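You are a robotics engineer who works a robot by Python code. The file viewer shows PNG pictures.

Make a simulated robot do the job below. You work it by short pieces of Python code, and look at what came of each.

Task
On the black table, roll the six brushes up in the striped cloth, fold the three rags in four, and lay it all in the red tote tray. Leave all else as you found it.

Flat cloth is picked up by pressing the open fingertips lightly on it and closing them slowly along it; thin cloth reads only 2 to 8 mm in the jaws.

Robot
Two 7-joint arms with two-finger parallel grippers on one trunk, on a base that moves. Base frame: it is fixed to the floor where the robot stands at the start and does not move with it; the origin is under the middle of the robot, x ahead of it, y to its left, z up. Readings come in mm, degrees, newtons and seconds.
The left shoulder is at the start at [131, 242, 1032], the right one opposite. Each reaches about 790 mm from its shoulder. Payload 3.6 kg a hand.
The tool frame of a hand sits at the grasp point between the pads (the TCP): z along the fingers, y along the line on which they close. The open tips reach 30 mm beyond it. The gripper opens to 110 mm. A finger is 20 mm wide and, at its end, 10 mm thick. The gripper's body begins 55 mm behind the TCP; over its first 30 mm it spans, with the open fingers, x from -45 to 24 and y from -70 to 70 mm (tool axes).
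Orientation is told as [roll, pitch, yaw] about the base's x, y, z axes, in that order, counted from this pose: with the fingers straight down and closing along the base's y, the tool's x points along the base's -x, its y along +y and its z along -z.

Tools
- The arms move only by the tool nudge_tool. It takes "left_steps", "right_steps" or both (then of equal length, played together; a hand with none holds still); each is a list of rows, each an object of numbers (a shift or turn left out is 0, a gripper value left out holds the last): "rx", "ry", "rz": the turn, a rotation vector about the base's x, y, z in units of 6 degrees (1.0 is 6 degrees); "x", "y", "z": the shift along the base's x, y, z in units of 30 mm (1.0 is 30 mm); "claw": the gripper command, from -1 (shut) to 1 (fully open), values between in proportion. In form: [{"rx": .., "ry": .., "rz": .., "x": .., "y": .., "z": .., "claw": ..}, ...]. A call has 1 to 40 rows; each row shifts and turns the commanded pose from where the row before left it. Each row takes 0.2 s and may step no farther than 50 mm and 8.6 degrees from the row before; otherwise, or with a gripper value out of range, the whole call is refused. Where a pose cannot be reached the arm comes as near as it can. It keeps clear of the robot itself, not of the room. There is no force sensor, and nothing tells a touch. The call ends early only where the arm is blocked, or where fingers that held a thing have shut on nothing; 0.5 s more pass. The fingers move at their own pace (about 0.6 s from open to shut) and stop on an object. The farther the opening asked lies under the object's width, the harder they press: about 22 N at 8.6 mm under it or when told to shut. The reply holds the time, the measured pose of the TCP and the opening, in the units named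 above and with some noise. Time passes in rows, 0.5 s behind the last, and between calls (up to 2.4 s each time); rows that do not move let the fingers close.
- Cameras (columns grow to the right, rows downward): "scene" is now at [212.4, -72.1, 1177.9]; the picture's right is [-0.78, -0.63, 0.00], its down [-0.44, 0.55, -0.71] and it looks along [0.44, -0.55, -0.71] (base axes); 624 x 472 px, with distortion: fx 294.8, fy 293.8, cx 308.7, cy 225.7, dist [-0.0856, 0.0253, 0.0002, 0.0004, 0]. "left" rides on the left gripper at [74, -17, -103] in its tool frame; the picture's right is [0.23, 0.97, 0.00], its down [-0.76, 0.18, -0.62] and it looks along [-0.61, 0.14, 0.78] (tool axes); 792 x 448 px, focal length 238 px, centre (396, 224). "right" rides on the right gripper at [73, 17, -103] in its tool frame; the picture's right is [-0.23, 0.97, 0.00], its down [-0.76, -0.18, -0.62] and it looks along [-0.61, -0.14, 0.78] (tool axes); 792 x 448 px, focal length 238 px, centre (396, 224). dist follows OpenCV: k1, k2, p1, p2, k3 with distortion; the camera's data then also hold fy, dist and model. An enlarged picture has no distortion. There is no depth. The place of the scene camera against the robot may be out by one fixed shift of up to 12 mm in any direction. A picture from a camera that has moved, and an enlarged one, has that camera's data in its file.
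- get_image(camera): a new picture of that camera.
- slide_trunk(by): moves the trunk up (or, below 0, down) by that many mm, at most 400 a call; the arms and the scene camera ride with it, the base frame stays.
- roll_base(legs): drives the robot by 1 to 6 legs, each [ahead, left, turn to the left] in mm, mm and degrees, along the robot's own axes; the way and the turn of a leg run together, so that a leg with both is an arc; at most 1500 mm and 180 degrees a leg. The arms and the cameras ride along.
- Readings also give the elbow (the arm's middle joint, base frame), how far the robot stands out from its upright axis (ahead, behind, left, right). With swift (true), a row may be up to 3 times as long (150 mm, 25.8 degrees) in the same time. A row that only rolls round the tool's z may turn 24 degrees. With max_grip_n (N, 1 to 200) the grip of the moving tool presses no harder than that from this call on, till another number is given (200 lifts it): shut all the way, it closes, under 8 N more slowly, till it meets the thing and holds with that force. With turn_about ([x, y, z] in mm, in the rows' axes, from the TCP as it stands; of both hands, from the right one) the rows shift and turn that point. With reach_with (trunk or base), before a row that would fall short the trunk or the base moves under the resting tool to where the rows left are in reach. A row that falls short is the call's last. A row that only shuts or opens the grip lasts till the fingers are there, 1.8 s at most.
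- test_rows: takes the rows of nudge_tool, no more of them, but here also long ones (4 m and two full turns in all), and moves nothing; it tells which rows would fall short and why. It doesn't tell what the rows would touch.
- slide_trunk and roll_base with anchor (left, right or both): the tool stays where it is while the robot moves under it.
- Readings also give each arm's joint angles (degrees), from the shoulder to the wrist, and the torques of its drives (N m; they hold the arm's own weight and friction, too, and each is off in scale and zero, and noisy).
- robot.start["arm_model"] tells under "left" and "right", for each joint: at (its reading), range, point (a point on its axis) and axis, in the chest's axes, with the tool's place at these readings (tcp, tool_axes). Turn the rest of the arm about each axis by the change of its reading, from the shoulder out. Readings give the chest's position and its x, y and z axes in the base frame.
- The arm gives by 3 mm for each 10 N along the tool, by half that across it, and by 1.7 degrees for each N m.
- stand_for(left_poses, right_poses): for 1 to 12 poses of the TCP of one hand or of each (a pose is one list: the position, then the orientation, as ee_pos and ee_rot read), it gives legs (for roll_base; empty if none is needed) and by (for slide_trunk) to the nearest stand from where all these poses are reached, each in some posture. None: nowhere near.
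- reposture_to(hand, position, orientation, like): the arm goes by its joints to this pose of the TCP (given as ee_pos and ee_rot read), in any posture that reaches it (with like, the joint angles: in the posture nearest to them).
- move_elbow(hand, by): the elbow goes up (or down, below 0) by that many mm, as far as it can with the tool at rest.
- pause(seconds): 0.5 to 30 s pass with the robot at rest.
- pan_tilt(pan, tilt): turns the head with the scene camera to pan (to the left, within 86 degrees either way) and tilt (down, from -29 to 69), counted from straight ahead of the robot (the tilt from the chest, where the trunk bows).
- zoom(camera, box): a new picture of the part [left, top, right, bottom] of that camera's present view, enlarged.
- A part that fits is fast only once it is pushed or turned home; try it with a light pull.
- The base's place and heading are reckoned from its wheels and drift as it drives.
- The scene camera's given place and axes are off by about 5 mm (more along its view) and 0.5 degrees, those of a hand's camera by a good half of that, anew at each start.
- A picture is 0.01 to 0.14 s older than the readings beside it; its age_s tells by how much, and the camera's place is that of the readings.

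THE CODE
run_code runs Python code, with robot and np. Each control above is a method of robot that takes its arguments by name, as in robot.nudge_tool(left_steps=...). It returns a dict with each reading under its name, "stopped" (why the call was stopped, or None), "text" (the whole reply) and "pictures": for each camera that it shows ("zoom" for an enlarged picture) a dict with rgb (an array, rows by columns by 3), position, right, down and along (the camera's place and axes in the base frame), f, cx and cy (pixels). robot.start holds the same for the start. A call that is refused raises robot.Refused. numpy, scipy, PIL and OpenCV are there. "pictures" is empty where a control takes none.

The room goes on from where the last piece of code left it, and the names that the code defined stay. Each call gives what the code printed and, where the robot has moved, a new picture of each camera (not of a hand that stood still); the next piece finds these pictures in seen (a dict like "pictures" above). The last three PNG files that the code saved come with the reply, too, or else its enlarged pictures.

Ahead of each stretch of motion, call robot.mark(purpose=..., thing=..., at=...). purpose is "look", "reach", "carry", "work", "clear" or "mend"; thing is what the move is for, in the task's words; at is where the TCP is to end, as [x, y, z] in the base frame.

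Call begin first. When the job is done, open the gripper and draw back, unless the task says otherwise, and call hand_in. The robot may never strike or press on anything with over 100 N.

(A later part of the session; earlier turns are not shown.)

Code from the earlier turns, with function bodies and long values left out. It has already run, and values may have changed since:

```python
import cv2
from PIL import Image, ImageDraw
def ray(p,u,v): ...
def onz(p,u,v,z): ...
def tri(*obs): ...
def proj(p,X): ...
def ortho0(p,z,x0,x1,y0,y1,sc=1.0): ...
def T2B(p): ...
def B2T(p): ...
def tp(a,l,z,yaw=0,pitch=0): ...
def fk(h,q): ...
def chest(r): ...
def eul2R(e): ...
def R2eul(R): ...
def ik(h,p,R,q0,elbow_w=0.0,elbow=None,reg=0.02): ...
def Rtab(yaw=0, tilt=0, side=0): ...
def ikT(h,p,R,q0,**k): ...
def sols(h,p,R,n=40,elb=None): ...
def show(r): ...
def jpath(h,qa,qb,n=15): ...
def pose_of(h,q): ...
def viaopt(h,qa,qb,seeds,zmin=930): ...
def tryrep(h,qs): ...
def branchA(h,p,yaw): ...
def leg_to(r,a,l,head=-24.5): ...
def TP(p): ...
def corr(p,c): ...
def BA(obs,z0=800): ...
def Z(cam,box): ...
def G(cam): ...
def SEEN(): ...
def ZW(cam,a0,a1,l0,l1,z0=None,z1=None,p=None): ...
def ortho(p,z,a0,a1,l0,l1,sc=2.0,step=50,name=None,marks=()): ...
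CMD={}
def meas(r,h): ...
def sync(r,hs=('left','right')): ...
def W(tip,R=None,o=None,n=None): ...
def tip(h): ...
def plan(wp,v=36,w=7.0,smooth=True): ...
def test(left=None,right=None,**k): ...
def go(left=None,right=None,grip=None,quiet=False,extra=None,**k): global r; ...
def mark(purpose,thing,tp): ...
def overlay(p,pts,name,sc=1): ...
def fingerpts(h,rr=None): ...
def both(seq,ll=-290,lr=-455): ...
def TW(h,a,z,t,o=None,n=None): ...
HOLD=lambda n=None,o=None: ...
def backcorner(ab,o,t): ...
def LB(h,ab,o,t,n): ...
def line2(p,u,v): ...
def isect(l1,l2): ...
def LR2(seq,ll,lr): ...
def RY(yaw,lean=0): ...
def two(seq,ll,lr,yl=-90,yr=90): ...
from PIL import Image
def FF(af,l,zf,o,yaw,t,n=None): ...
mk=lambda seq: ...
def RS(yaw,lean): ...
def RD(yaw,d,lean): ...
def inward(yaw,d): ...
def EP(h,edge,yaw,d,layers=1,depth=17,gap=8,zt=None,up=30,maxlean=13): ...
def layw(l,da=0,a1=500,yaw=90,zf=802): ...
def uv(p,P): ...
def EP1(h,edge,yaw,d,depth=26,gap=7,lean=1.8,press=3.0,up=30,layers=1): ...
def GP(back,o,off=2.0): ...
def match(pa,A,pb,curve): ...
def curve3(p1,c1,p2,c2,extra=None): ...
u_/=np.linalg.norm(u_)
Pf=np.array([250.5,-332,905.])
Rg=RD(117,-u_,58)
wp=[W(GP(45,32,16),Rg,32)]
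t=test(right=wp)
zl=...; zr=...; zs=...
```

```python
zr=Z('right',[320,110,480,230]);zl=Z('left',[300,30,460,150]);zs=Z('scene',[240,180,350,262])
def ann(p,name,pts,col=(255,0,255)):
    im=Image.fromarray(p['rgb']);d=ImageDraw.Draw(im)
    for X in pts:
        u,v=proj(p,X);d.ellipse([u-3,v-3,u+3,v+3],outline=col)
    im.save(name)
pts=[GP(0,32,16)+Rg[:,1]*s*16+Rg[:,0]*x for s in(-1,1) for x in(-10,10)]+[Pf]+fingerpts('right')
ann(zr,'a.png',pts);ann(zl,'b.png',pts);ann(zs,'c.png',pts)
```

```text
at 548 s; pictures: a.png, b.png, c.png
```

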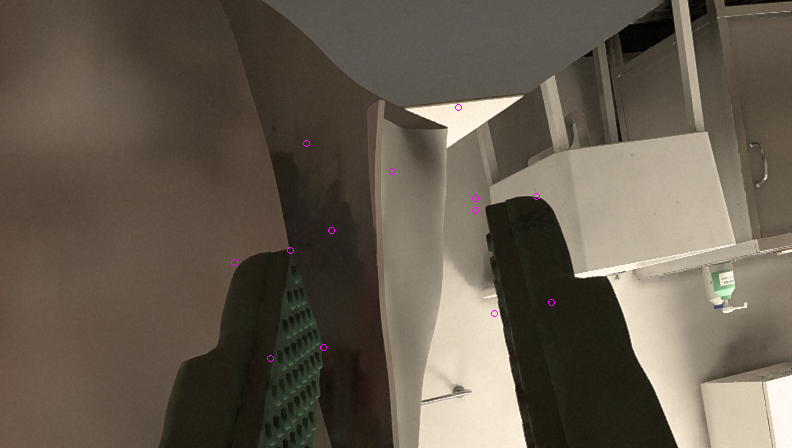

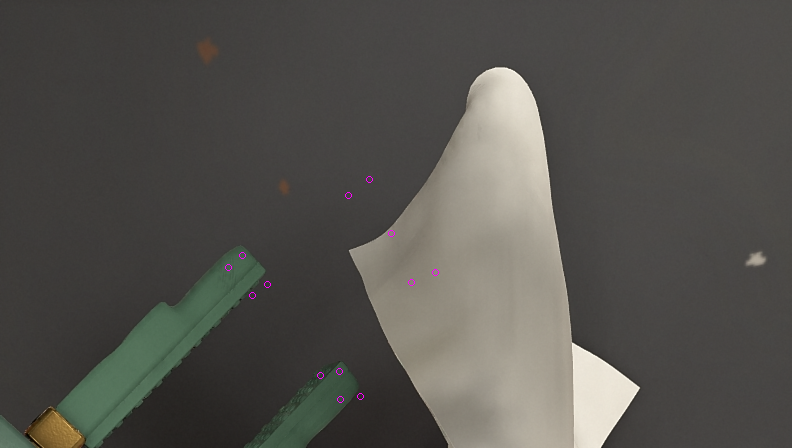

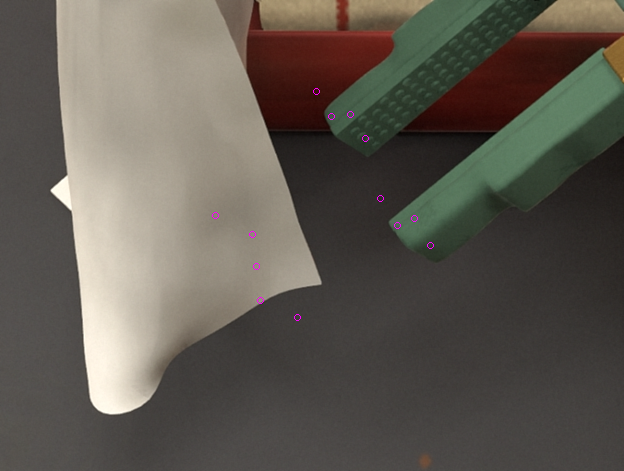

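```python
Pf=Pf+np.array([0,0,2.5])-u_*1.5
mark('reach','white rag',Pf)
go(right=[W(GP(0,32,16),Rg,32,4),W(None,None,16,1),W(None,None,0,2),HOLD(2,0)],smooth=False)
zr=Z('right',[320,110,480,230]);zl=Z('left',[300,30,460,150]);zs=Z('scene',[240,180,350,262])
```

```text
right tip [ 249.8 -330.3  908.2] err [0.2 0.4 0.7] 0.4 open 1.9 q [71, 28, -80, 90, 140, -70, -54] elb [ 173. -735. 1056.] tq [14.03, 0.07, 5.4, 2.82]
at 551 s; pictures: scene, right, 937_zoom.png, 938_zoom.png, 939_zoom.png
```

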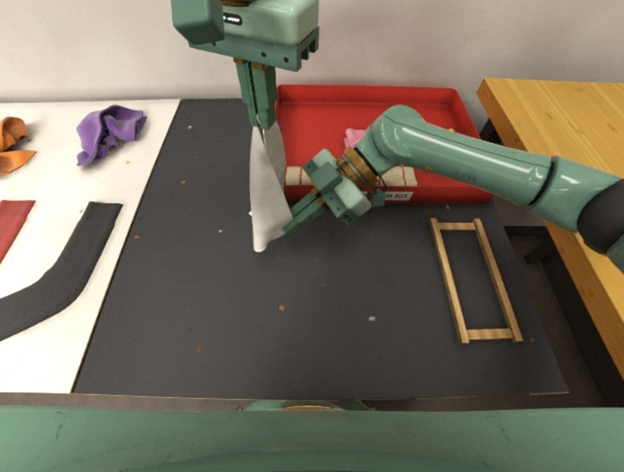

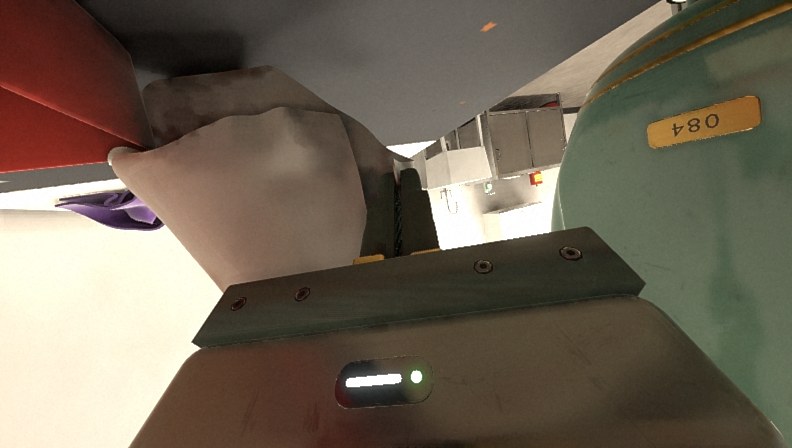

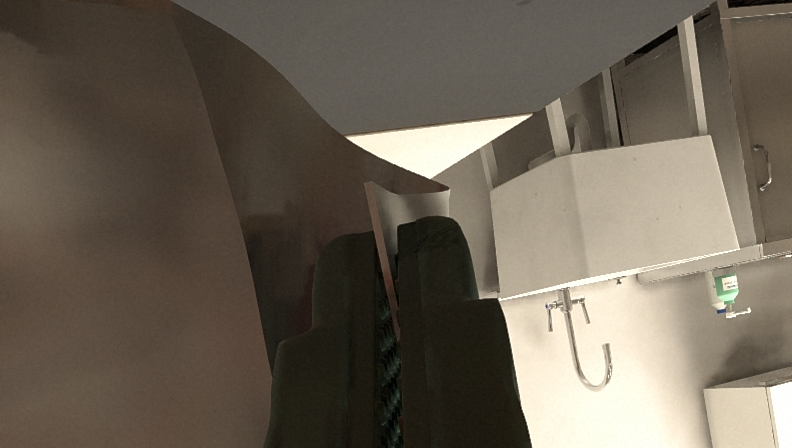

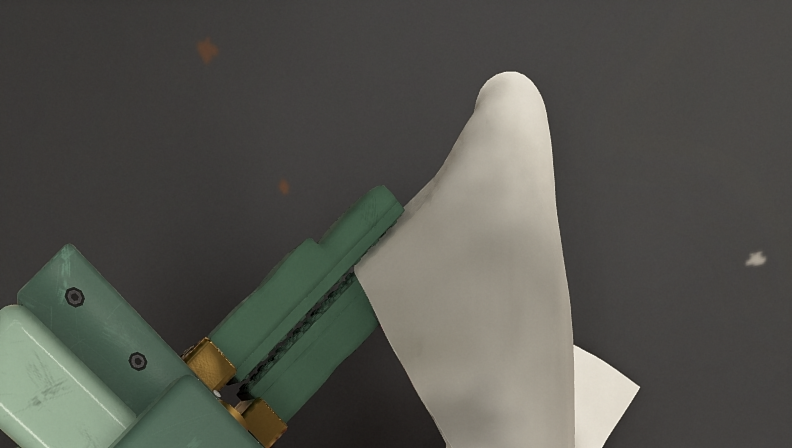

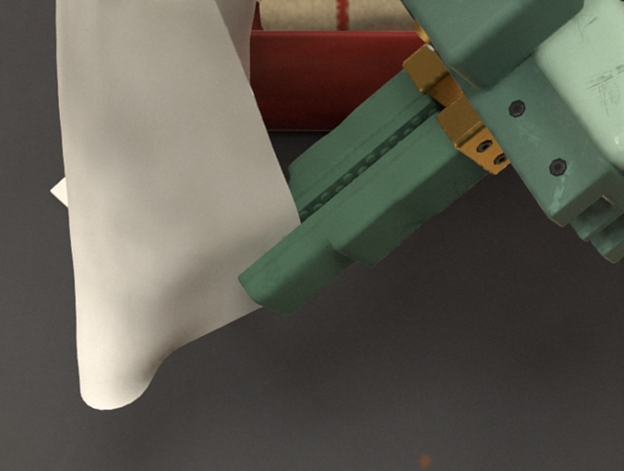

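```python
L0=np.array([275,-318,1092.]);L1=np.array([300,-232,1080.])
rel=[(-25,-75,-172),(-18,-135,-132),(-8,-178,-72),(0,-195,0)]
fr=[0.3,0.6,0.85,1];yl=[5,35,58,70];yr=[108,100,94,90];ln=[48,35,18,0]
wl=[];wr=[]
for k in range(4):
    L=L0+(L1-L0)*fr[k];wl.append(W(L,Rtab(yl[k]),0,5))
    y=np.radians(yr[k]);wr.append(W(L+np.array(rel[k]),RD(yr[k],[np.cos(y),np.sin(y)],ln[k]),0,5))
t=test(left=wl,right=wr)
if 'every row' in t:
    mark('work','white rag',wr[-1]['tip'])
    go(left=wl,right=wr)
    zs=Z('scene',[190,90,390,240])
```

```text
20 rows: every row is in reach
left tip [ 300.6 -233.4 1080.4] err [ 0.7 -1.1  0.4] 0.7 open 1.9 q [130, 33, -110, 104, 146, -99, 166] elb [ 154.   18. 1323.] tq [12.73, 1.21, 4.74, -2.98]
right tip [ 299.7 -425.7 1081.6] err [-0.1  1.3  1.6] 0.4 open 1.9 q [126, 19, -104, 96, 147, -101, 13] elb [ 186. -691. 1321.] tq [14.85, 2.66, 3.76, -2.24]
at 555 s; pictures: scene, right, left, 943_zoom.png
```

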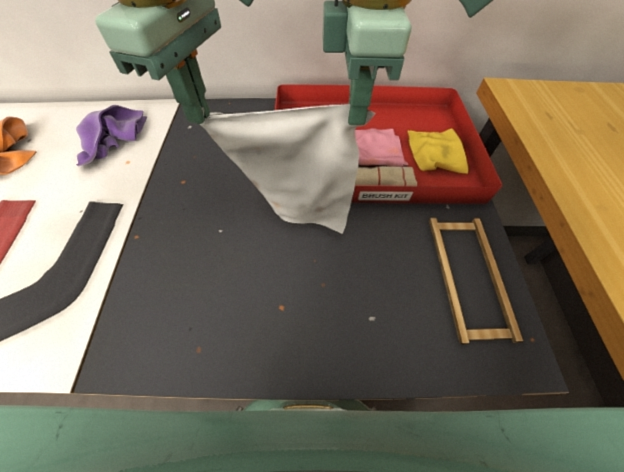

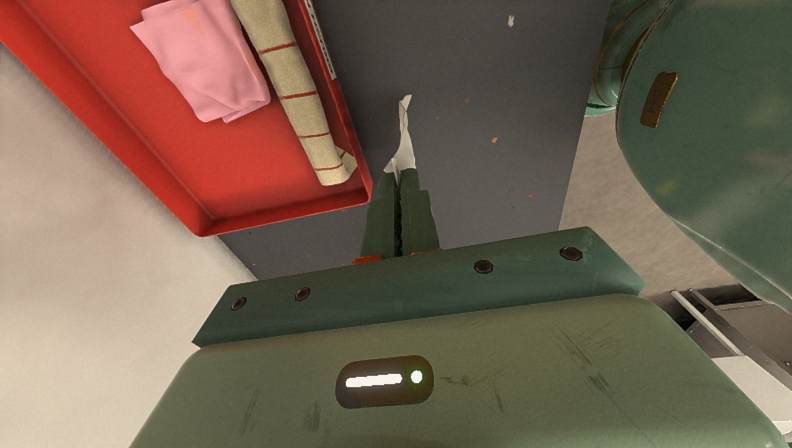

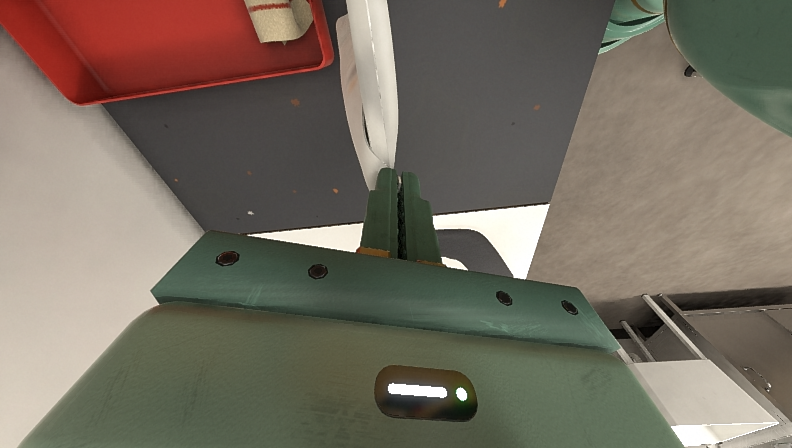

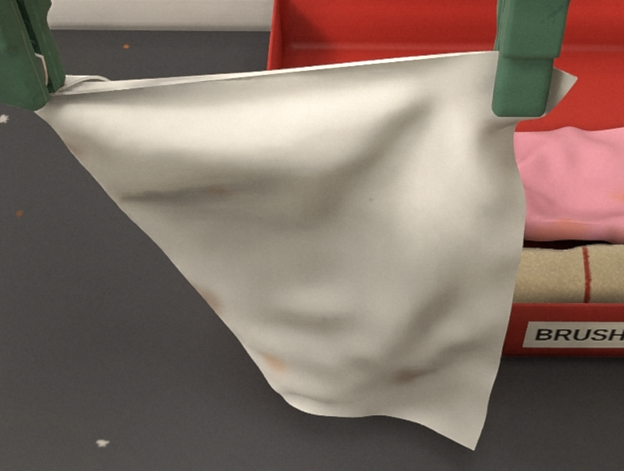

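```python
def vortho(p,a,l0,l1,z0,z1,sc=2.5,name='a.png',step=50):
    ls=np.arange(l1,l0,-1/sc);zs_=np.arange(z1,z0,-1/sc)
    ZZ,LL=np.meshgrid(zs_,ls,indexing='ij')
    uv=proj(p,np.stack([np.full_like(ZZ,a),LL,ZZ],-1)).astype(np.float32)
    im=Image.fromarray(cv2.remap(p['rgb'],uv[...,0],uv[...,1],cv2.INTER_CUBIC));d=ImageDraw.Draw(im)
    for x in range(int(np.ceil(z0/step))*step,int(z1)+1,step):
        d.text((2,(z1-x)*sc-5),str(x),fill=(0,255,255))
        for y in range(int(np.ceil(l0/step))*step,int(l1)+1,step):
            u,v=(l1-y)*sc,(z1-x)*sc;d.line([(u-4,v),(u+4,v)],fill=(0,255,255));d.line([(u,v-4),(u,v+4)],fill=(0,255,255))
    for y in range(int(np.ceil(l0/step))*step,int(l1)+1,step): d.text(((l1-y)*sc-10,2),str(y),fill=(0,255,255))
    im.save(name)
zs=Z('scene',[170,85,390,250]);vortho(zs,300,-480,-180,800,1120)
zl=Z('left',[240,0,560,200]);Image.fromarray(zl['rgb']).save('b.png')
z2=Z('scene',[180,90,260,150]);Image.fromarray(z2['rgb']).save('c.png')
```

```text
at 556 s; pictures: a.png, b.png, c.png
```

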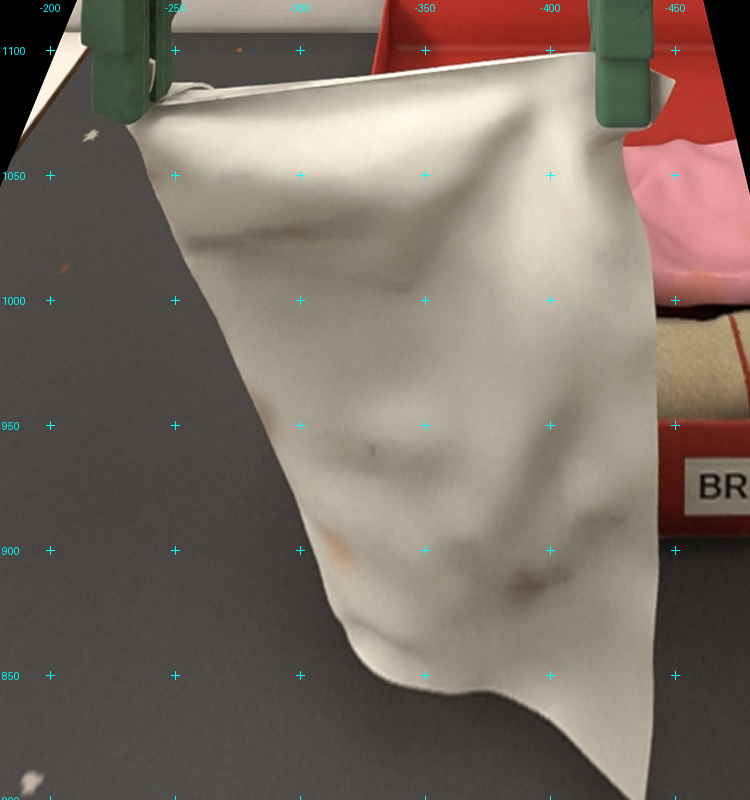

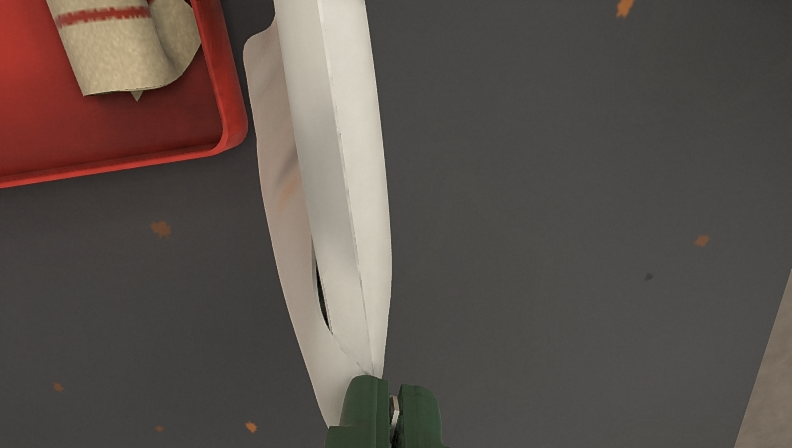

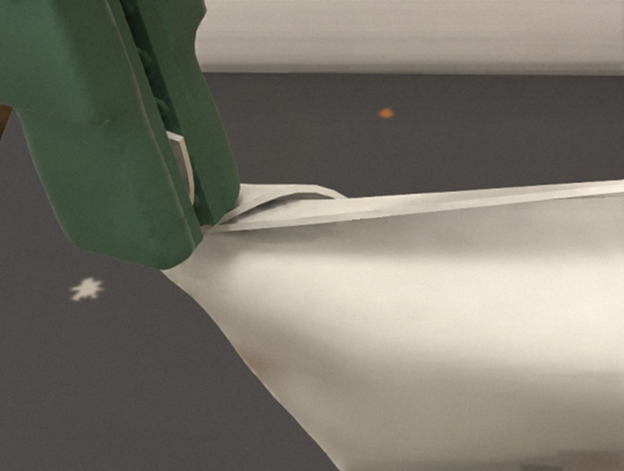

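```python
zr=Z('right',[340,70,480,190]);s0=G('scene');r0=G('right')
print(tri((s0,342,233),(r0,411,95)))
seq=[(338,1066,-22),(334,1040,-25),(280,1022,-17),(212,965,0),(152,895,10),(118,845,12),(106,814,12)]
wl=[W([a,-232,z-2],Rtab(68,t),0) for a,z,t in seq];wr=[W([a,-427,z],Rtab(90,t),0) for a,z,t in seq]
for w in wl+wr: w['n']=4
t=test(left=wl,right=wr)
```

```text
(array([ 278.1, -431.4,  840.8]), [1.0, 1.0])
28 rows: left hand would fall short: row 25, 27 (row 25: joint 3, 7 at its end (1 is at the shoulder); short by 12.0 mm and 1.0 degrees; another posture of the arm reaches the last pose; with reach_with the robot looks for a place from which the rows are in reach)
at 556 s; pictures: scene, 948_zoom.png
```

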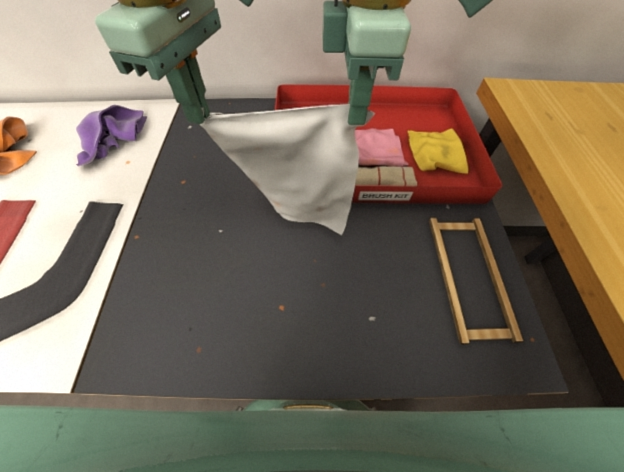

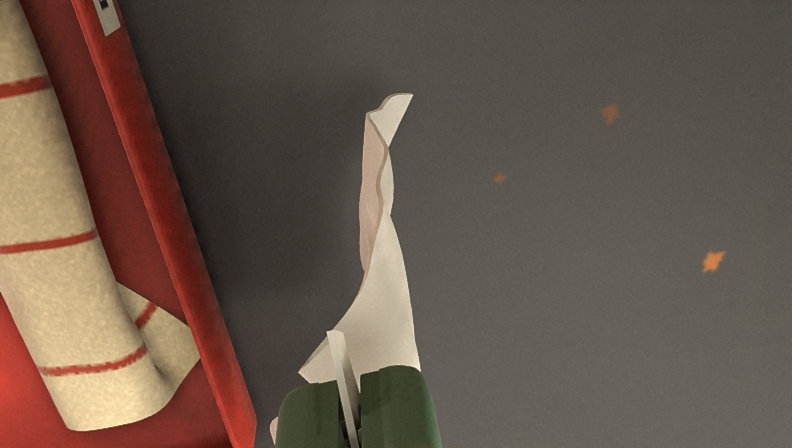

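```python
zt=1039
seq=[(342,zt+14,-22,68),(330,zt-5,-25,68),(272,zt-19,-17,68),(206,zt-75,0,66),(150,893,10,58),(120,843,13,50),(108,813,13,46)]
ns=[4,3,4,4,4,3,3]
wl=[W([a,-232,z-2],Rtab(y,t),0,n) for (a,z,t,y),n in zip(seq,ns)];wr=[W([a,-427,z],Rtab(90,t),0,n) for (a,z,t,y),n in zip(seq,ns)]
t=test(left=wl,right=wr)
```

```text
25 rows: every row is in reach
at 556 s; pictures: scene
```

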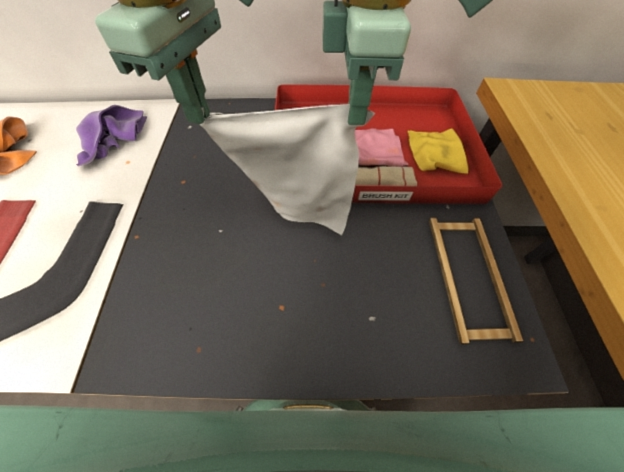

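```python
mark('work','white rag',wr[-1]['tip'])
go(left=wl[:5],right=wr[:5])
zs=Z('scene',[190,160,410,325])
```

```text
left tip [ 150.2 -233.1  891.7] err [ 0.2 -0.7  0.7] 0.9 open 1.9 q [125, 26, -136, 131, 116, -57, 161] elb [ 182.  -11. 1297.] tq [10.57, 0.02, 2.97, -0.27]
right tip [ 151.  -425.9  894.2] err [1.1 1.2 1.2] 0.2 open 1.9 q [106, 20, -113, 122, 119, -79, 30] elb [ 215. -694. 1217.] tq [12.38, 1.19, 4.16, 0.75]
at 561 s; pictures: scene, right, left, 956_zoom.png
```

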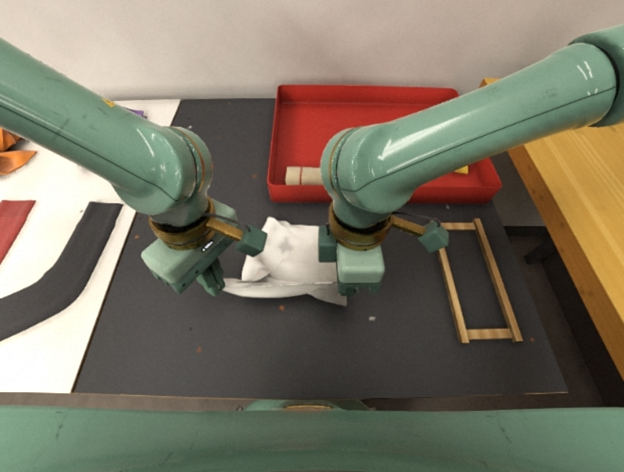

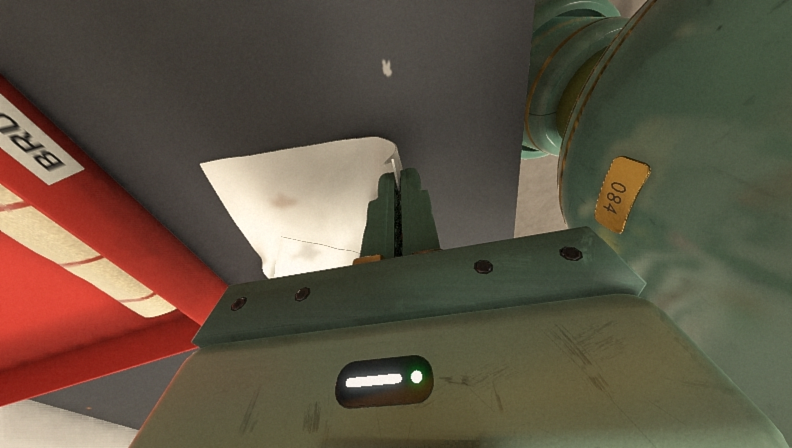

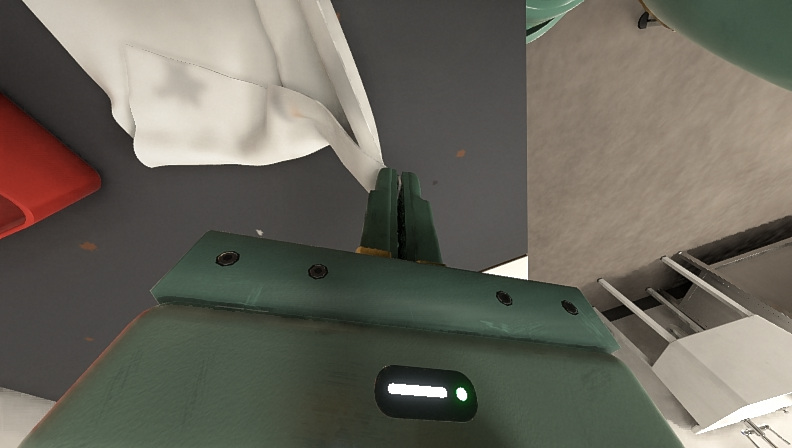

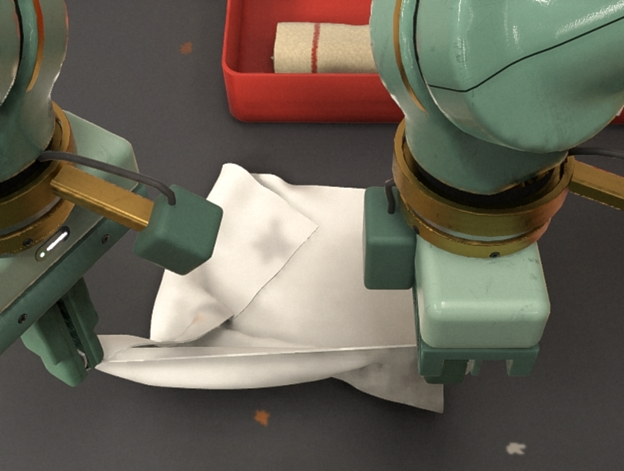

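```python
ortho(zs,800,60,400,-500,-150,2.5,name='a.png');l0=G('left');r0=G('right')
ortho(l0,800,60,400,-500,-150,2.5,name='b.png');print(onz(r0,201,164,800),onz(r0,380,138,800))
```

```text
[ 310.6 -452.   800. ] [ 151.9 -428.8  800. ]
at 561 s; pictures: a.png, b.png
```

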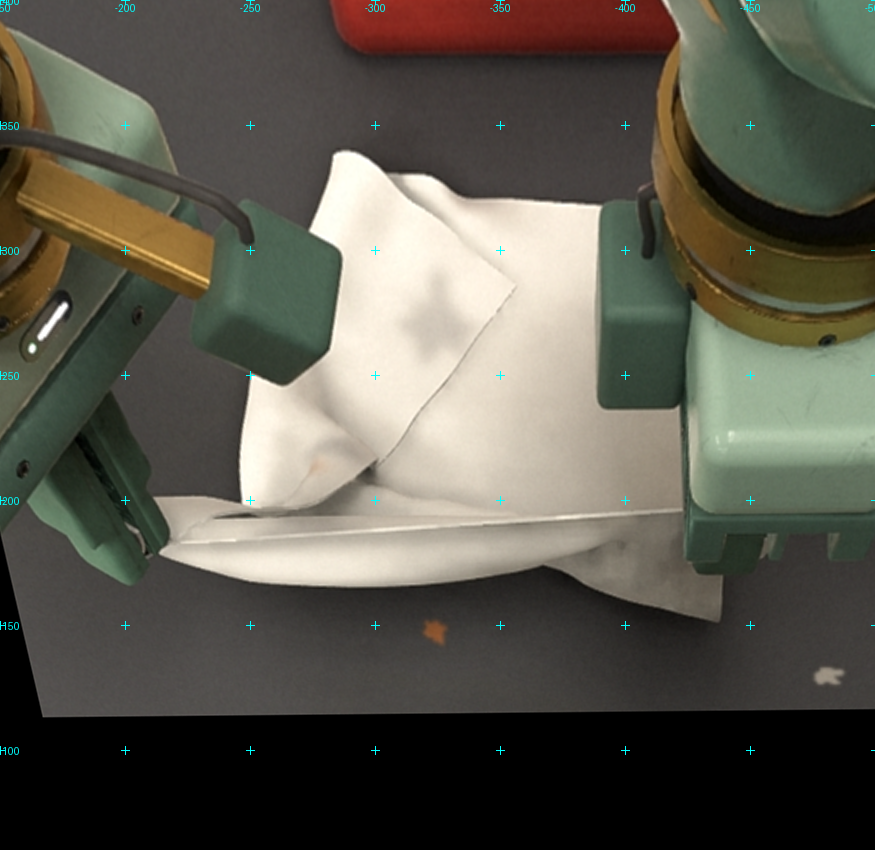

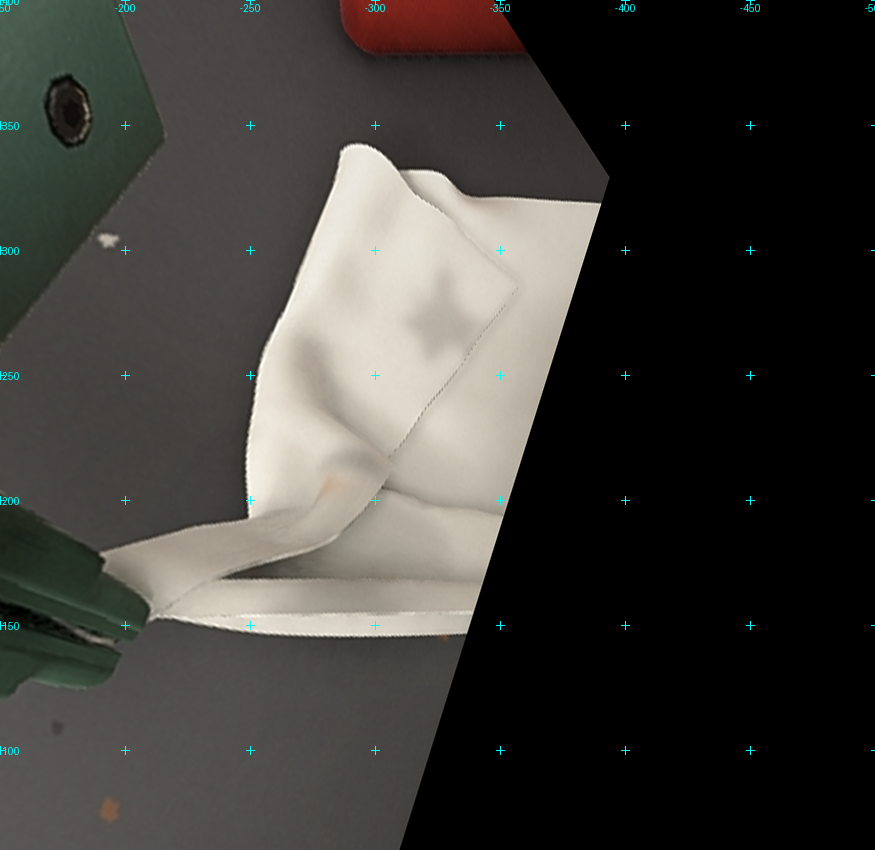

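```python
wl=[W([120,-230,843],Rtab(52,13),0,3),W([104,-228,811],Rtab(46,13),0,4),W(None,None,30,3),HOLD(1,30)]
wr=[W([120,-427,860],Rtab(90,12),0,3),W([100,-427,835],Rtab(90,12),0,4),HOLD(3,0),HOLD(1,0)]
t=test(left=wl,right=wr)
if 'every row' in t:
    mark('work','white rag',wl[1]['tip'])
    go(left=wl,right=wr,smooth=False)
    zs=Z('scene',[170,200,390,365]);zl=Z('left',[240,60,560,240])
```

```text
11 rows: every row is in reach
left tip [ 104.3 -227.6  811. ] err [ 0.5  0.6 -0. ] 0.4 open 30.0 q [107, 27, -137, 131, 97, -58, 160] elb [ 202.   -6. 1207.] tq [10.66, -0.37, 4.54, 1.74]
right tip [ 100.5 -426.8  836.1] err [0.7 0.1 1.1] 0.6 open 1.9 q [98, 17, -118, 126, 106, -75, 37] elb [ 220. -681. 1169.] tq [11.58, 0.23, 4.37, 1.73]
at 563 s; pictures: scene, right, left, 962_zoom.png, 963_zoom.png
```

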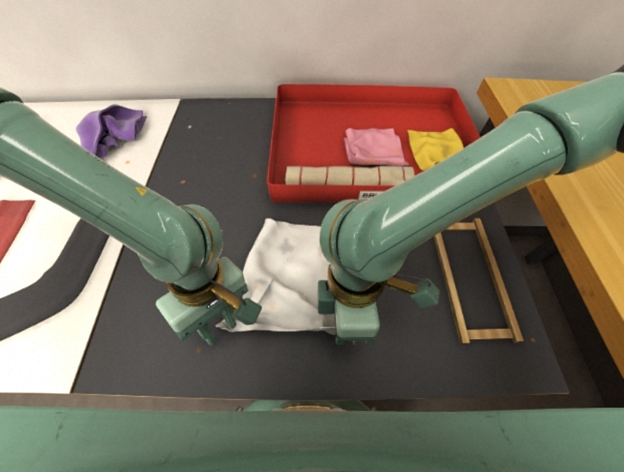

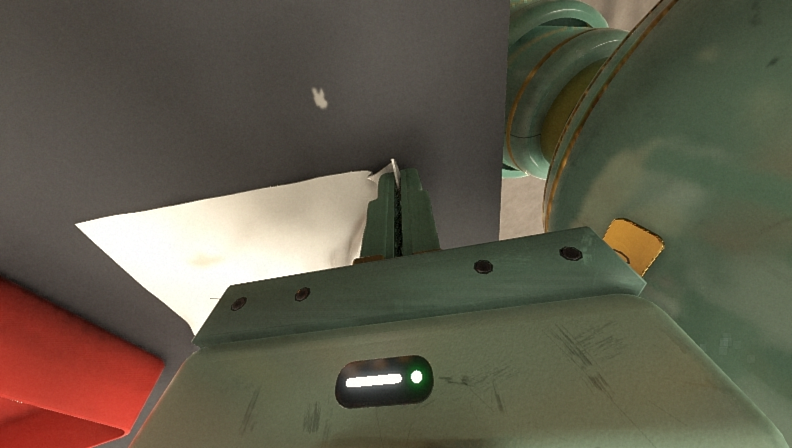

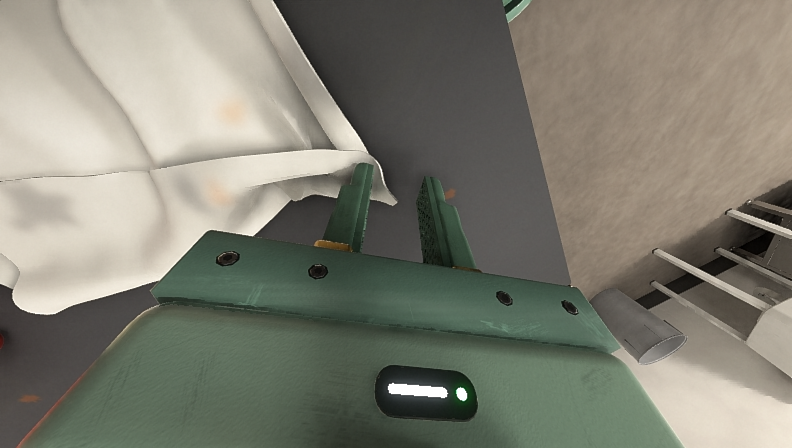

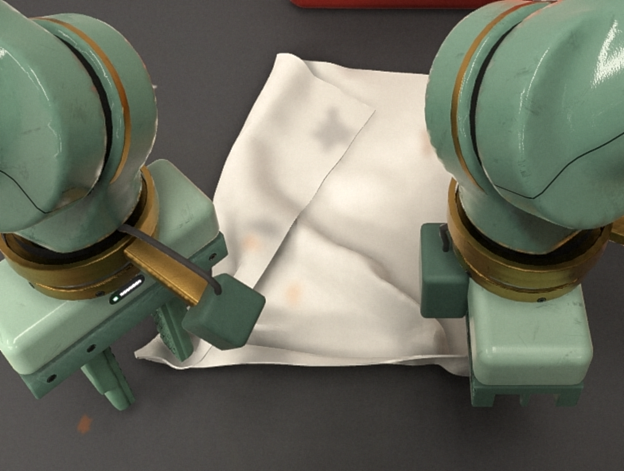

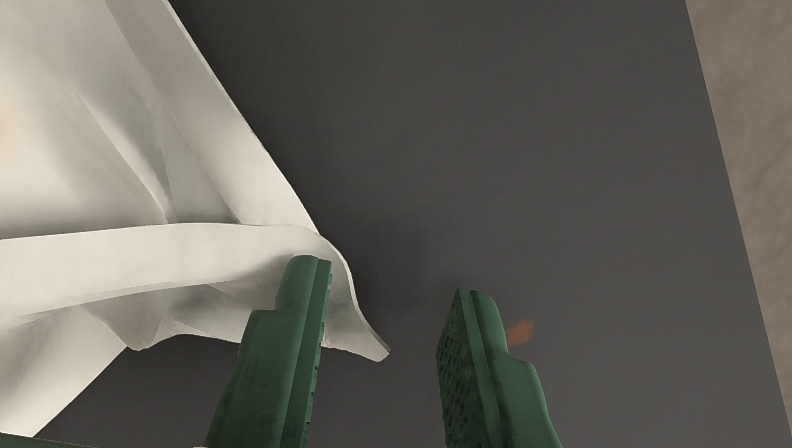

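```python
CMD['left'][2]=30
wl=[W([106,-226,845],Rtab(40,13),30,2),W([165,-255,885],Rtab(-40,4),30)]
t=test(left=wl)
if 'every row' in t:
    mark('reach','white rag',wl[-1]['tip'])
    go(left=wl)
    zs=Z('scene',[170,200,390,365]);l0=G('left');ortho(l0,802,50,370,-470,-150,2.8,name='a.png');ortho(zs,802,50,370,-470,-150,2.8,name='b.png')
```

```text
14 rows: every row is in reach
left tip [ 165.9 -255.8  885.3] err [ 1.  -0.9  0.3] 0.3 open 30.0 q [111, 30, -120, 130, 108, -76, 79] elb [ 194.    4. 1231.] tq [11.73, -0.46, 5.48, 0.8]
at 567 s; pictures: scene, left, a.png, b.png
```

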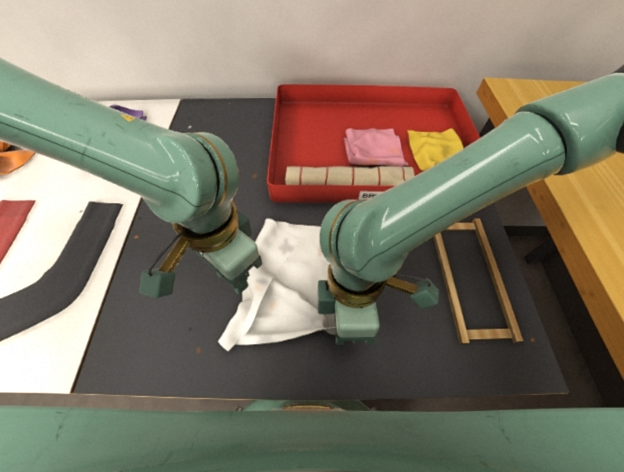

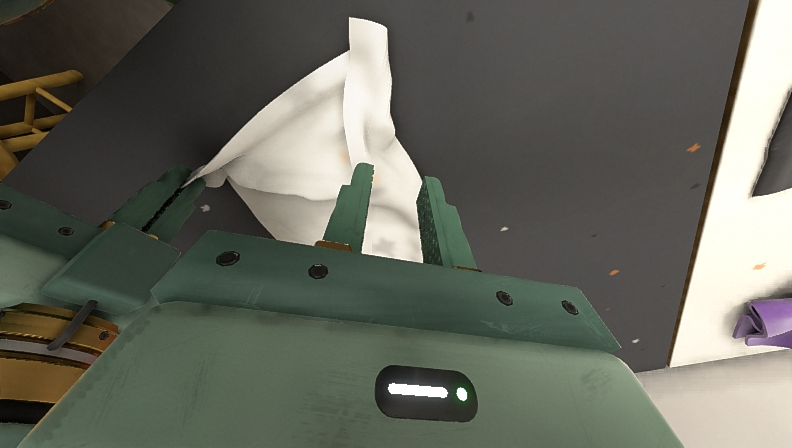

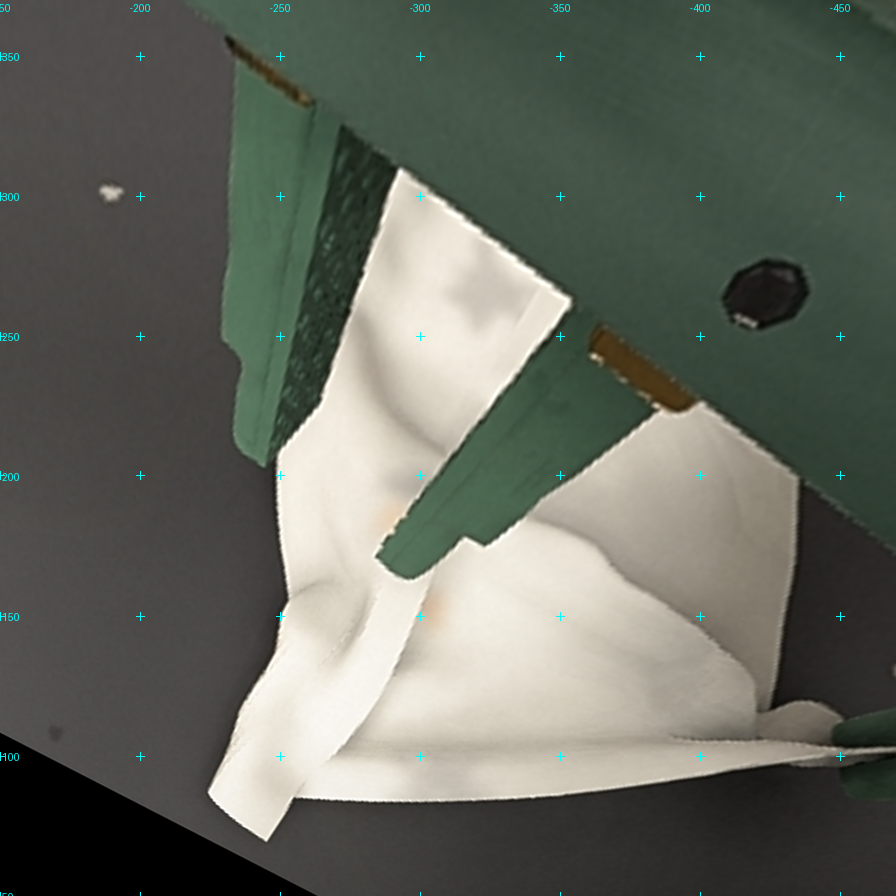

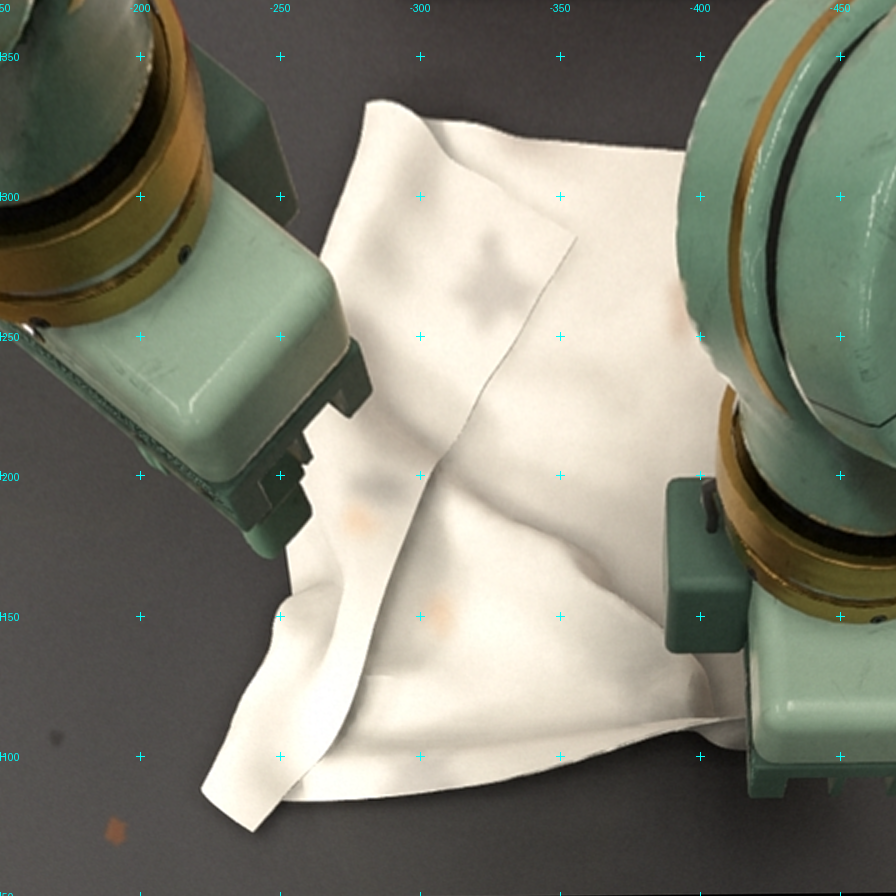

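```python
zs=Z('scene',[200,270,320,360]);zl=Z('left',[230,5,510,165])
```

```text
at 567 s; pictures: 970_zoom.png, 971_zoom.png
```

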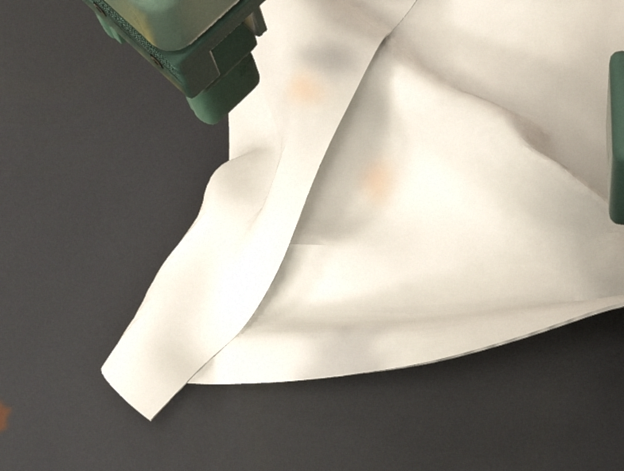

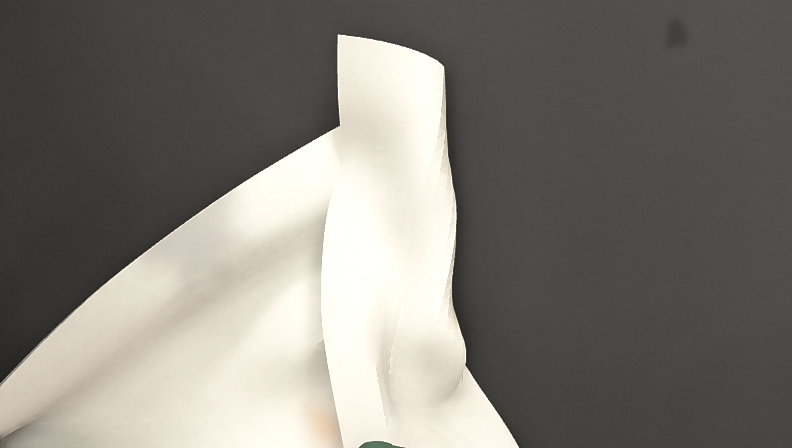

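```python
curve3(zs,[(150,420),(187,383),(215,355),(243,328),(270,285),(290,243),(315,178),(345,112)],zl,[(338,30),(337,80),(340,125),(338,170),(326,220),(321,280),(326,350),(343,445)])
print(tri((zs,150,420),(zl,338,35)),tri((zs,101,372),(zl,443,66)),tri((zs,218,165),(zl,465,355)))
print('base edge');curve3(zs,[(200,383),(260,383),(350,375),(450,355)],zl,[(345,122),(340,126),(290,152),(240,183),(170,235),(90,298),(0,385)])
```

```text
(150, 420) (array([  71.3, -243.2,  812.7]), [0.0, 0.0]) 
(187, 383) (array([  83.2, -251.9,  807.4]), [0.1, 0.1]) 
(215, 355) (array([  92.5, -259. ,  803.9]), [0.1, 0.1]) 
(243, 328) (array([ 100.7, -267.4,  805.5]), [0.2, 0.2]) 
(270, 285) (array([ 112.6, -276. ,  812.7]), [0.1, 0.1]) 
(290, 243) (array([ 124.6, -281.9,  817.9]), [0.3, 0.3]) 
(315, 178) (array([ 144.6, -289.4,  825.4]), [0.4, 0.4]) 
(345, 112) (array([ 160.9, -296. ,  824.2]), [6.2, 6.2]) 
(array([  71.6, -243.4,  812.4]), [0.5, 0.5]) (array([  87.3, -223.6,  804.8]), [0.8, 0.8]) (array([ 153.7, -251.5,  805. ]), [1.0, 1.0])
base edge
(200, 383) (array([  85.2, -253.6,  796.6]), [0.1, 0.1]) 
(260, 383) (array([  84.4, -274. ,  801.2]), [0.1, 0.1]) 
(350, 375) (array([  85.6, -304.3,  810.4]), [0.1, 0.1]) 
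(450, 355) (array([  89.3, -336.8,  823.9]), [0.0, 0.0])
at 567 s; pictures: none, as the robot has not moved
```

```python
A_=np.array([71.5,-243.3]);F_=np.array([87.3,-223.6]);e_=(F_-A_)/np.linalg.norm(F_-A_);print(np.degrees(np.arctan2(e_[1],e_[0])))
yawA=-126;e_=np.array([np.cos(np.radians(yawA+180)),np.sin(np.radians(yawA+180))]);d_=np.array([e_[1],-e_[0],0.])
c_=A_+e_*7
def PA(o,n=None,dz=0,depth=18,zi=801.8,lean=2.5):
    s,c=np.sin(np.radians(lean)),np.cos(np.radians(lean))
    inner=np.array([c_[0],c_[1],zi+dz])+depth*d_
    return W(inner-(o/2)*(d_*c+np.array([0,0,s])),RD(yawA,d_,lean),o,n)
app=[PA(30,None,38),PA(30,2,16)]
print(d_,[w['tip'] for w in app])
t=test(left=app+[PA(30,2),PA(0,4)])
```

```text
51.26932501703459
[ 0.8 -0.6  0. ] [array([  78.1, -239.4,  839.1]), array([  78.1, -239.4,  817.1])]
21 rows: left hand would fall short: row 7, 8, 9, 11 (row 7: joint 4 at its end (1 is at the shoulder); short by 5.0 mm and 3.0 degrees; another posture of the arm reaches the last pose; with reach_with the robot looks for a place from which the rows are in reach)
at 567 s; pictures: scene
```

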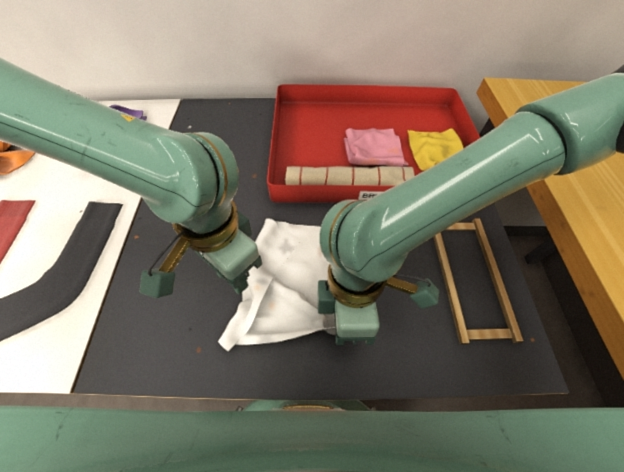

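```python
mark('reach','white rag',app[-1]['tip'])
r=robot.slide_trunk(by=70,anchor='right');sync(r);show(r)
t=test(left=app+[PA(30,2),PA(0,4)])
```

```text
t 568.5 stopped None
  left T [ 168.9 -255.3  985. ] tip [ 166.8 -255.2  955.1] eul [ -2.4   3.3 -40. ] open 30.0 q [110, 29, -123, 126, 110, -72, 73] elb [ 175.   -3. 1315.]
  right T [ 107.3 -426.5  865.2] tip [ 100.8 -426.4  835.9] eul [12.5 -0.2 90.2] open 1.9 q [86, 16, -123, 114, 99, -70, 30] elb [ 196. -674. 1194.]
  base [-161.4 -371.4] -24.6 chest [-123.5 -372.2 1257.9]
21 rows: every row is in reach
at 568 s; pictures: scene, left
```

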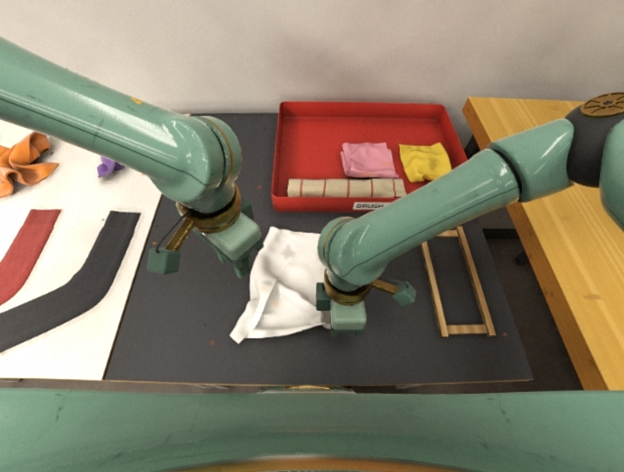

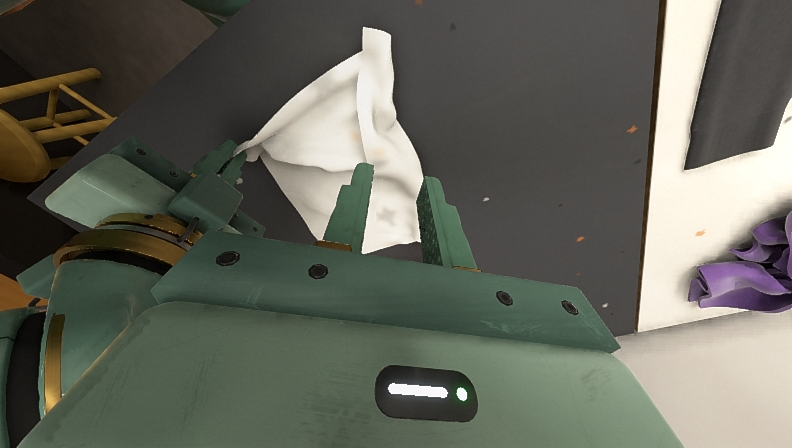

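```python
go(left=app)
zl=Z('left',[300,90,500,240]);zs=Z('scene',[200,280,300,355])
ann(zl,'a.png',fingerpts('left')+[p-np.array([0,0,15.]) for p in fingerpts('left')]+[[71.5,-243.3,812.5],[87.3,-223.6,804.8]]);Image.fromarray(zs['rgb']).save('b.png')
```

```text
left tip [  77.2 -239.1  817. ] err [-0.7  0.2 -0.1] 0.4 open 30.0 q [79, 31, -128, 132, 67, -80, 12] elb [ 158.   10. 1164.] tq [9.75, 0.38, 4.19, 4.02]
at 572 s; pictures: scene, left, a.png, b.png
```

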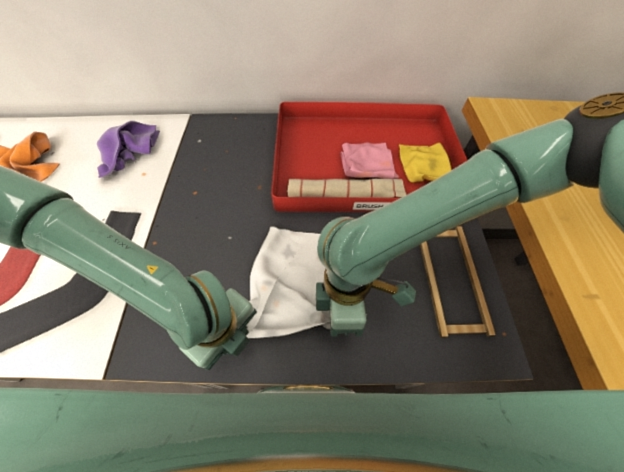

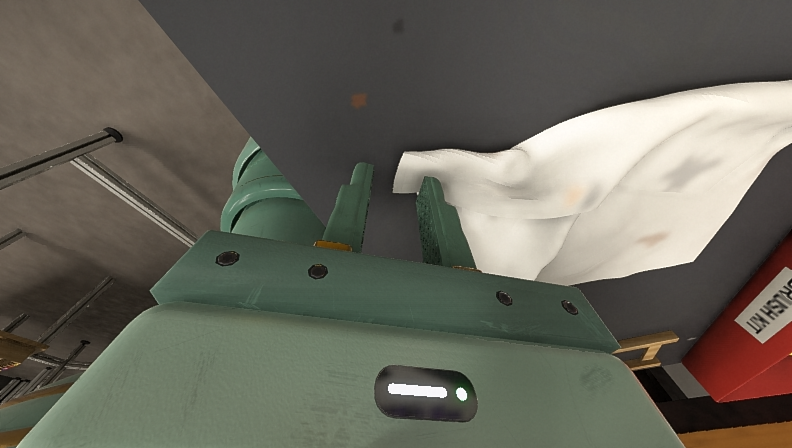

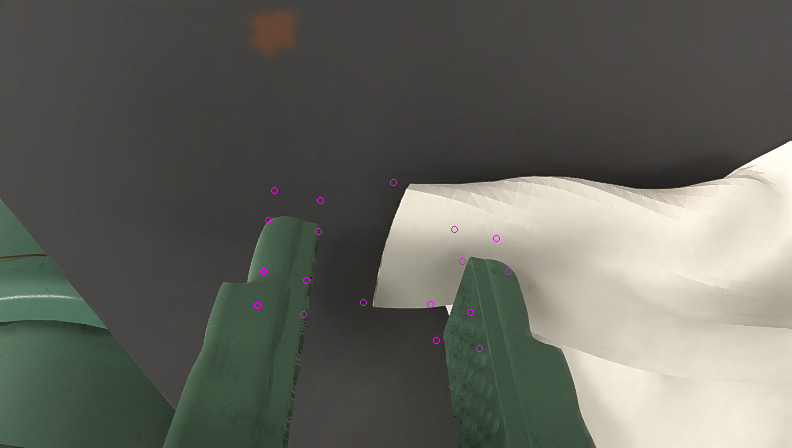

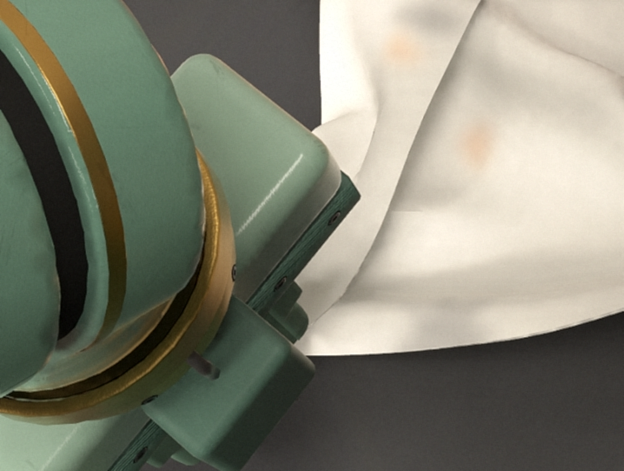

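```python
c_=c_+d_[:2]*2.0
clo=[PA(30,2,lean=1.0)]+[PA(o,1,lean=1.0) for o in np.linspace(30,0,9)[1:]]+[PA(0,1,lean=1.0),PA(0,2,6,lean=1.0)]
mark('reach','white rag',clo[-1]['tip'])
go(left=clo,smooth=False)
zl=Z('left',[300,90,500,240])
```

```text
left tip [  90.  -249.1  807.3] err [-1.7  0.4 -0.5] 0.2 open 1.9 q [79, 29, -127, 127, 70, -78, 8] elb [ 163.   -1. 1162.] tq [9.63, -0.48, 4.6, 3.12]
at 575 s; pictures: scene, left, 982_zoom.png
```

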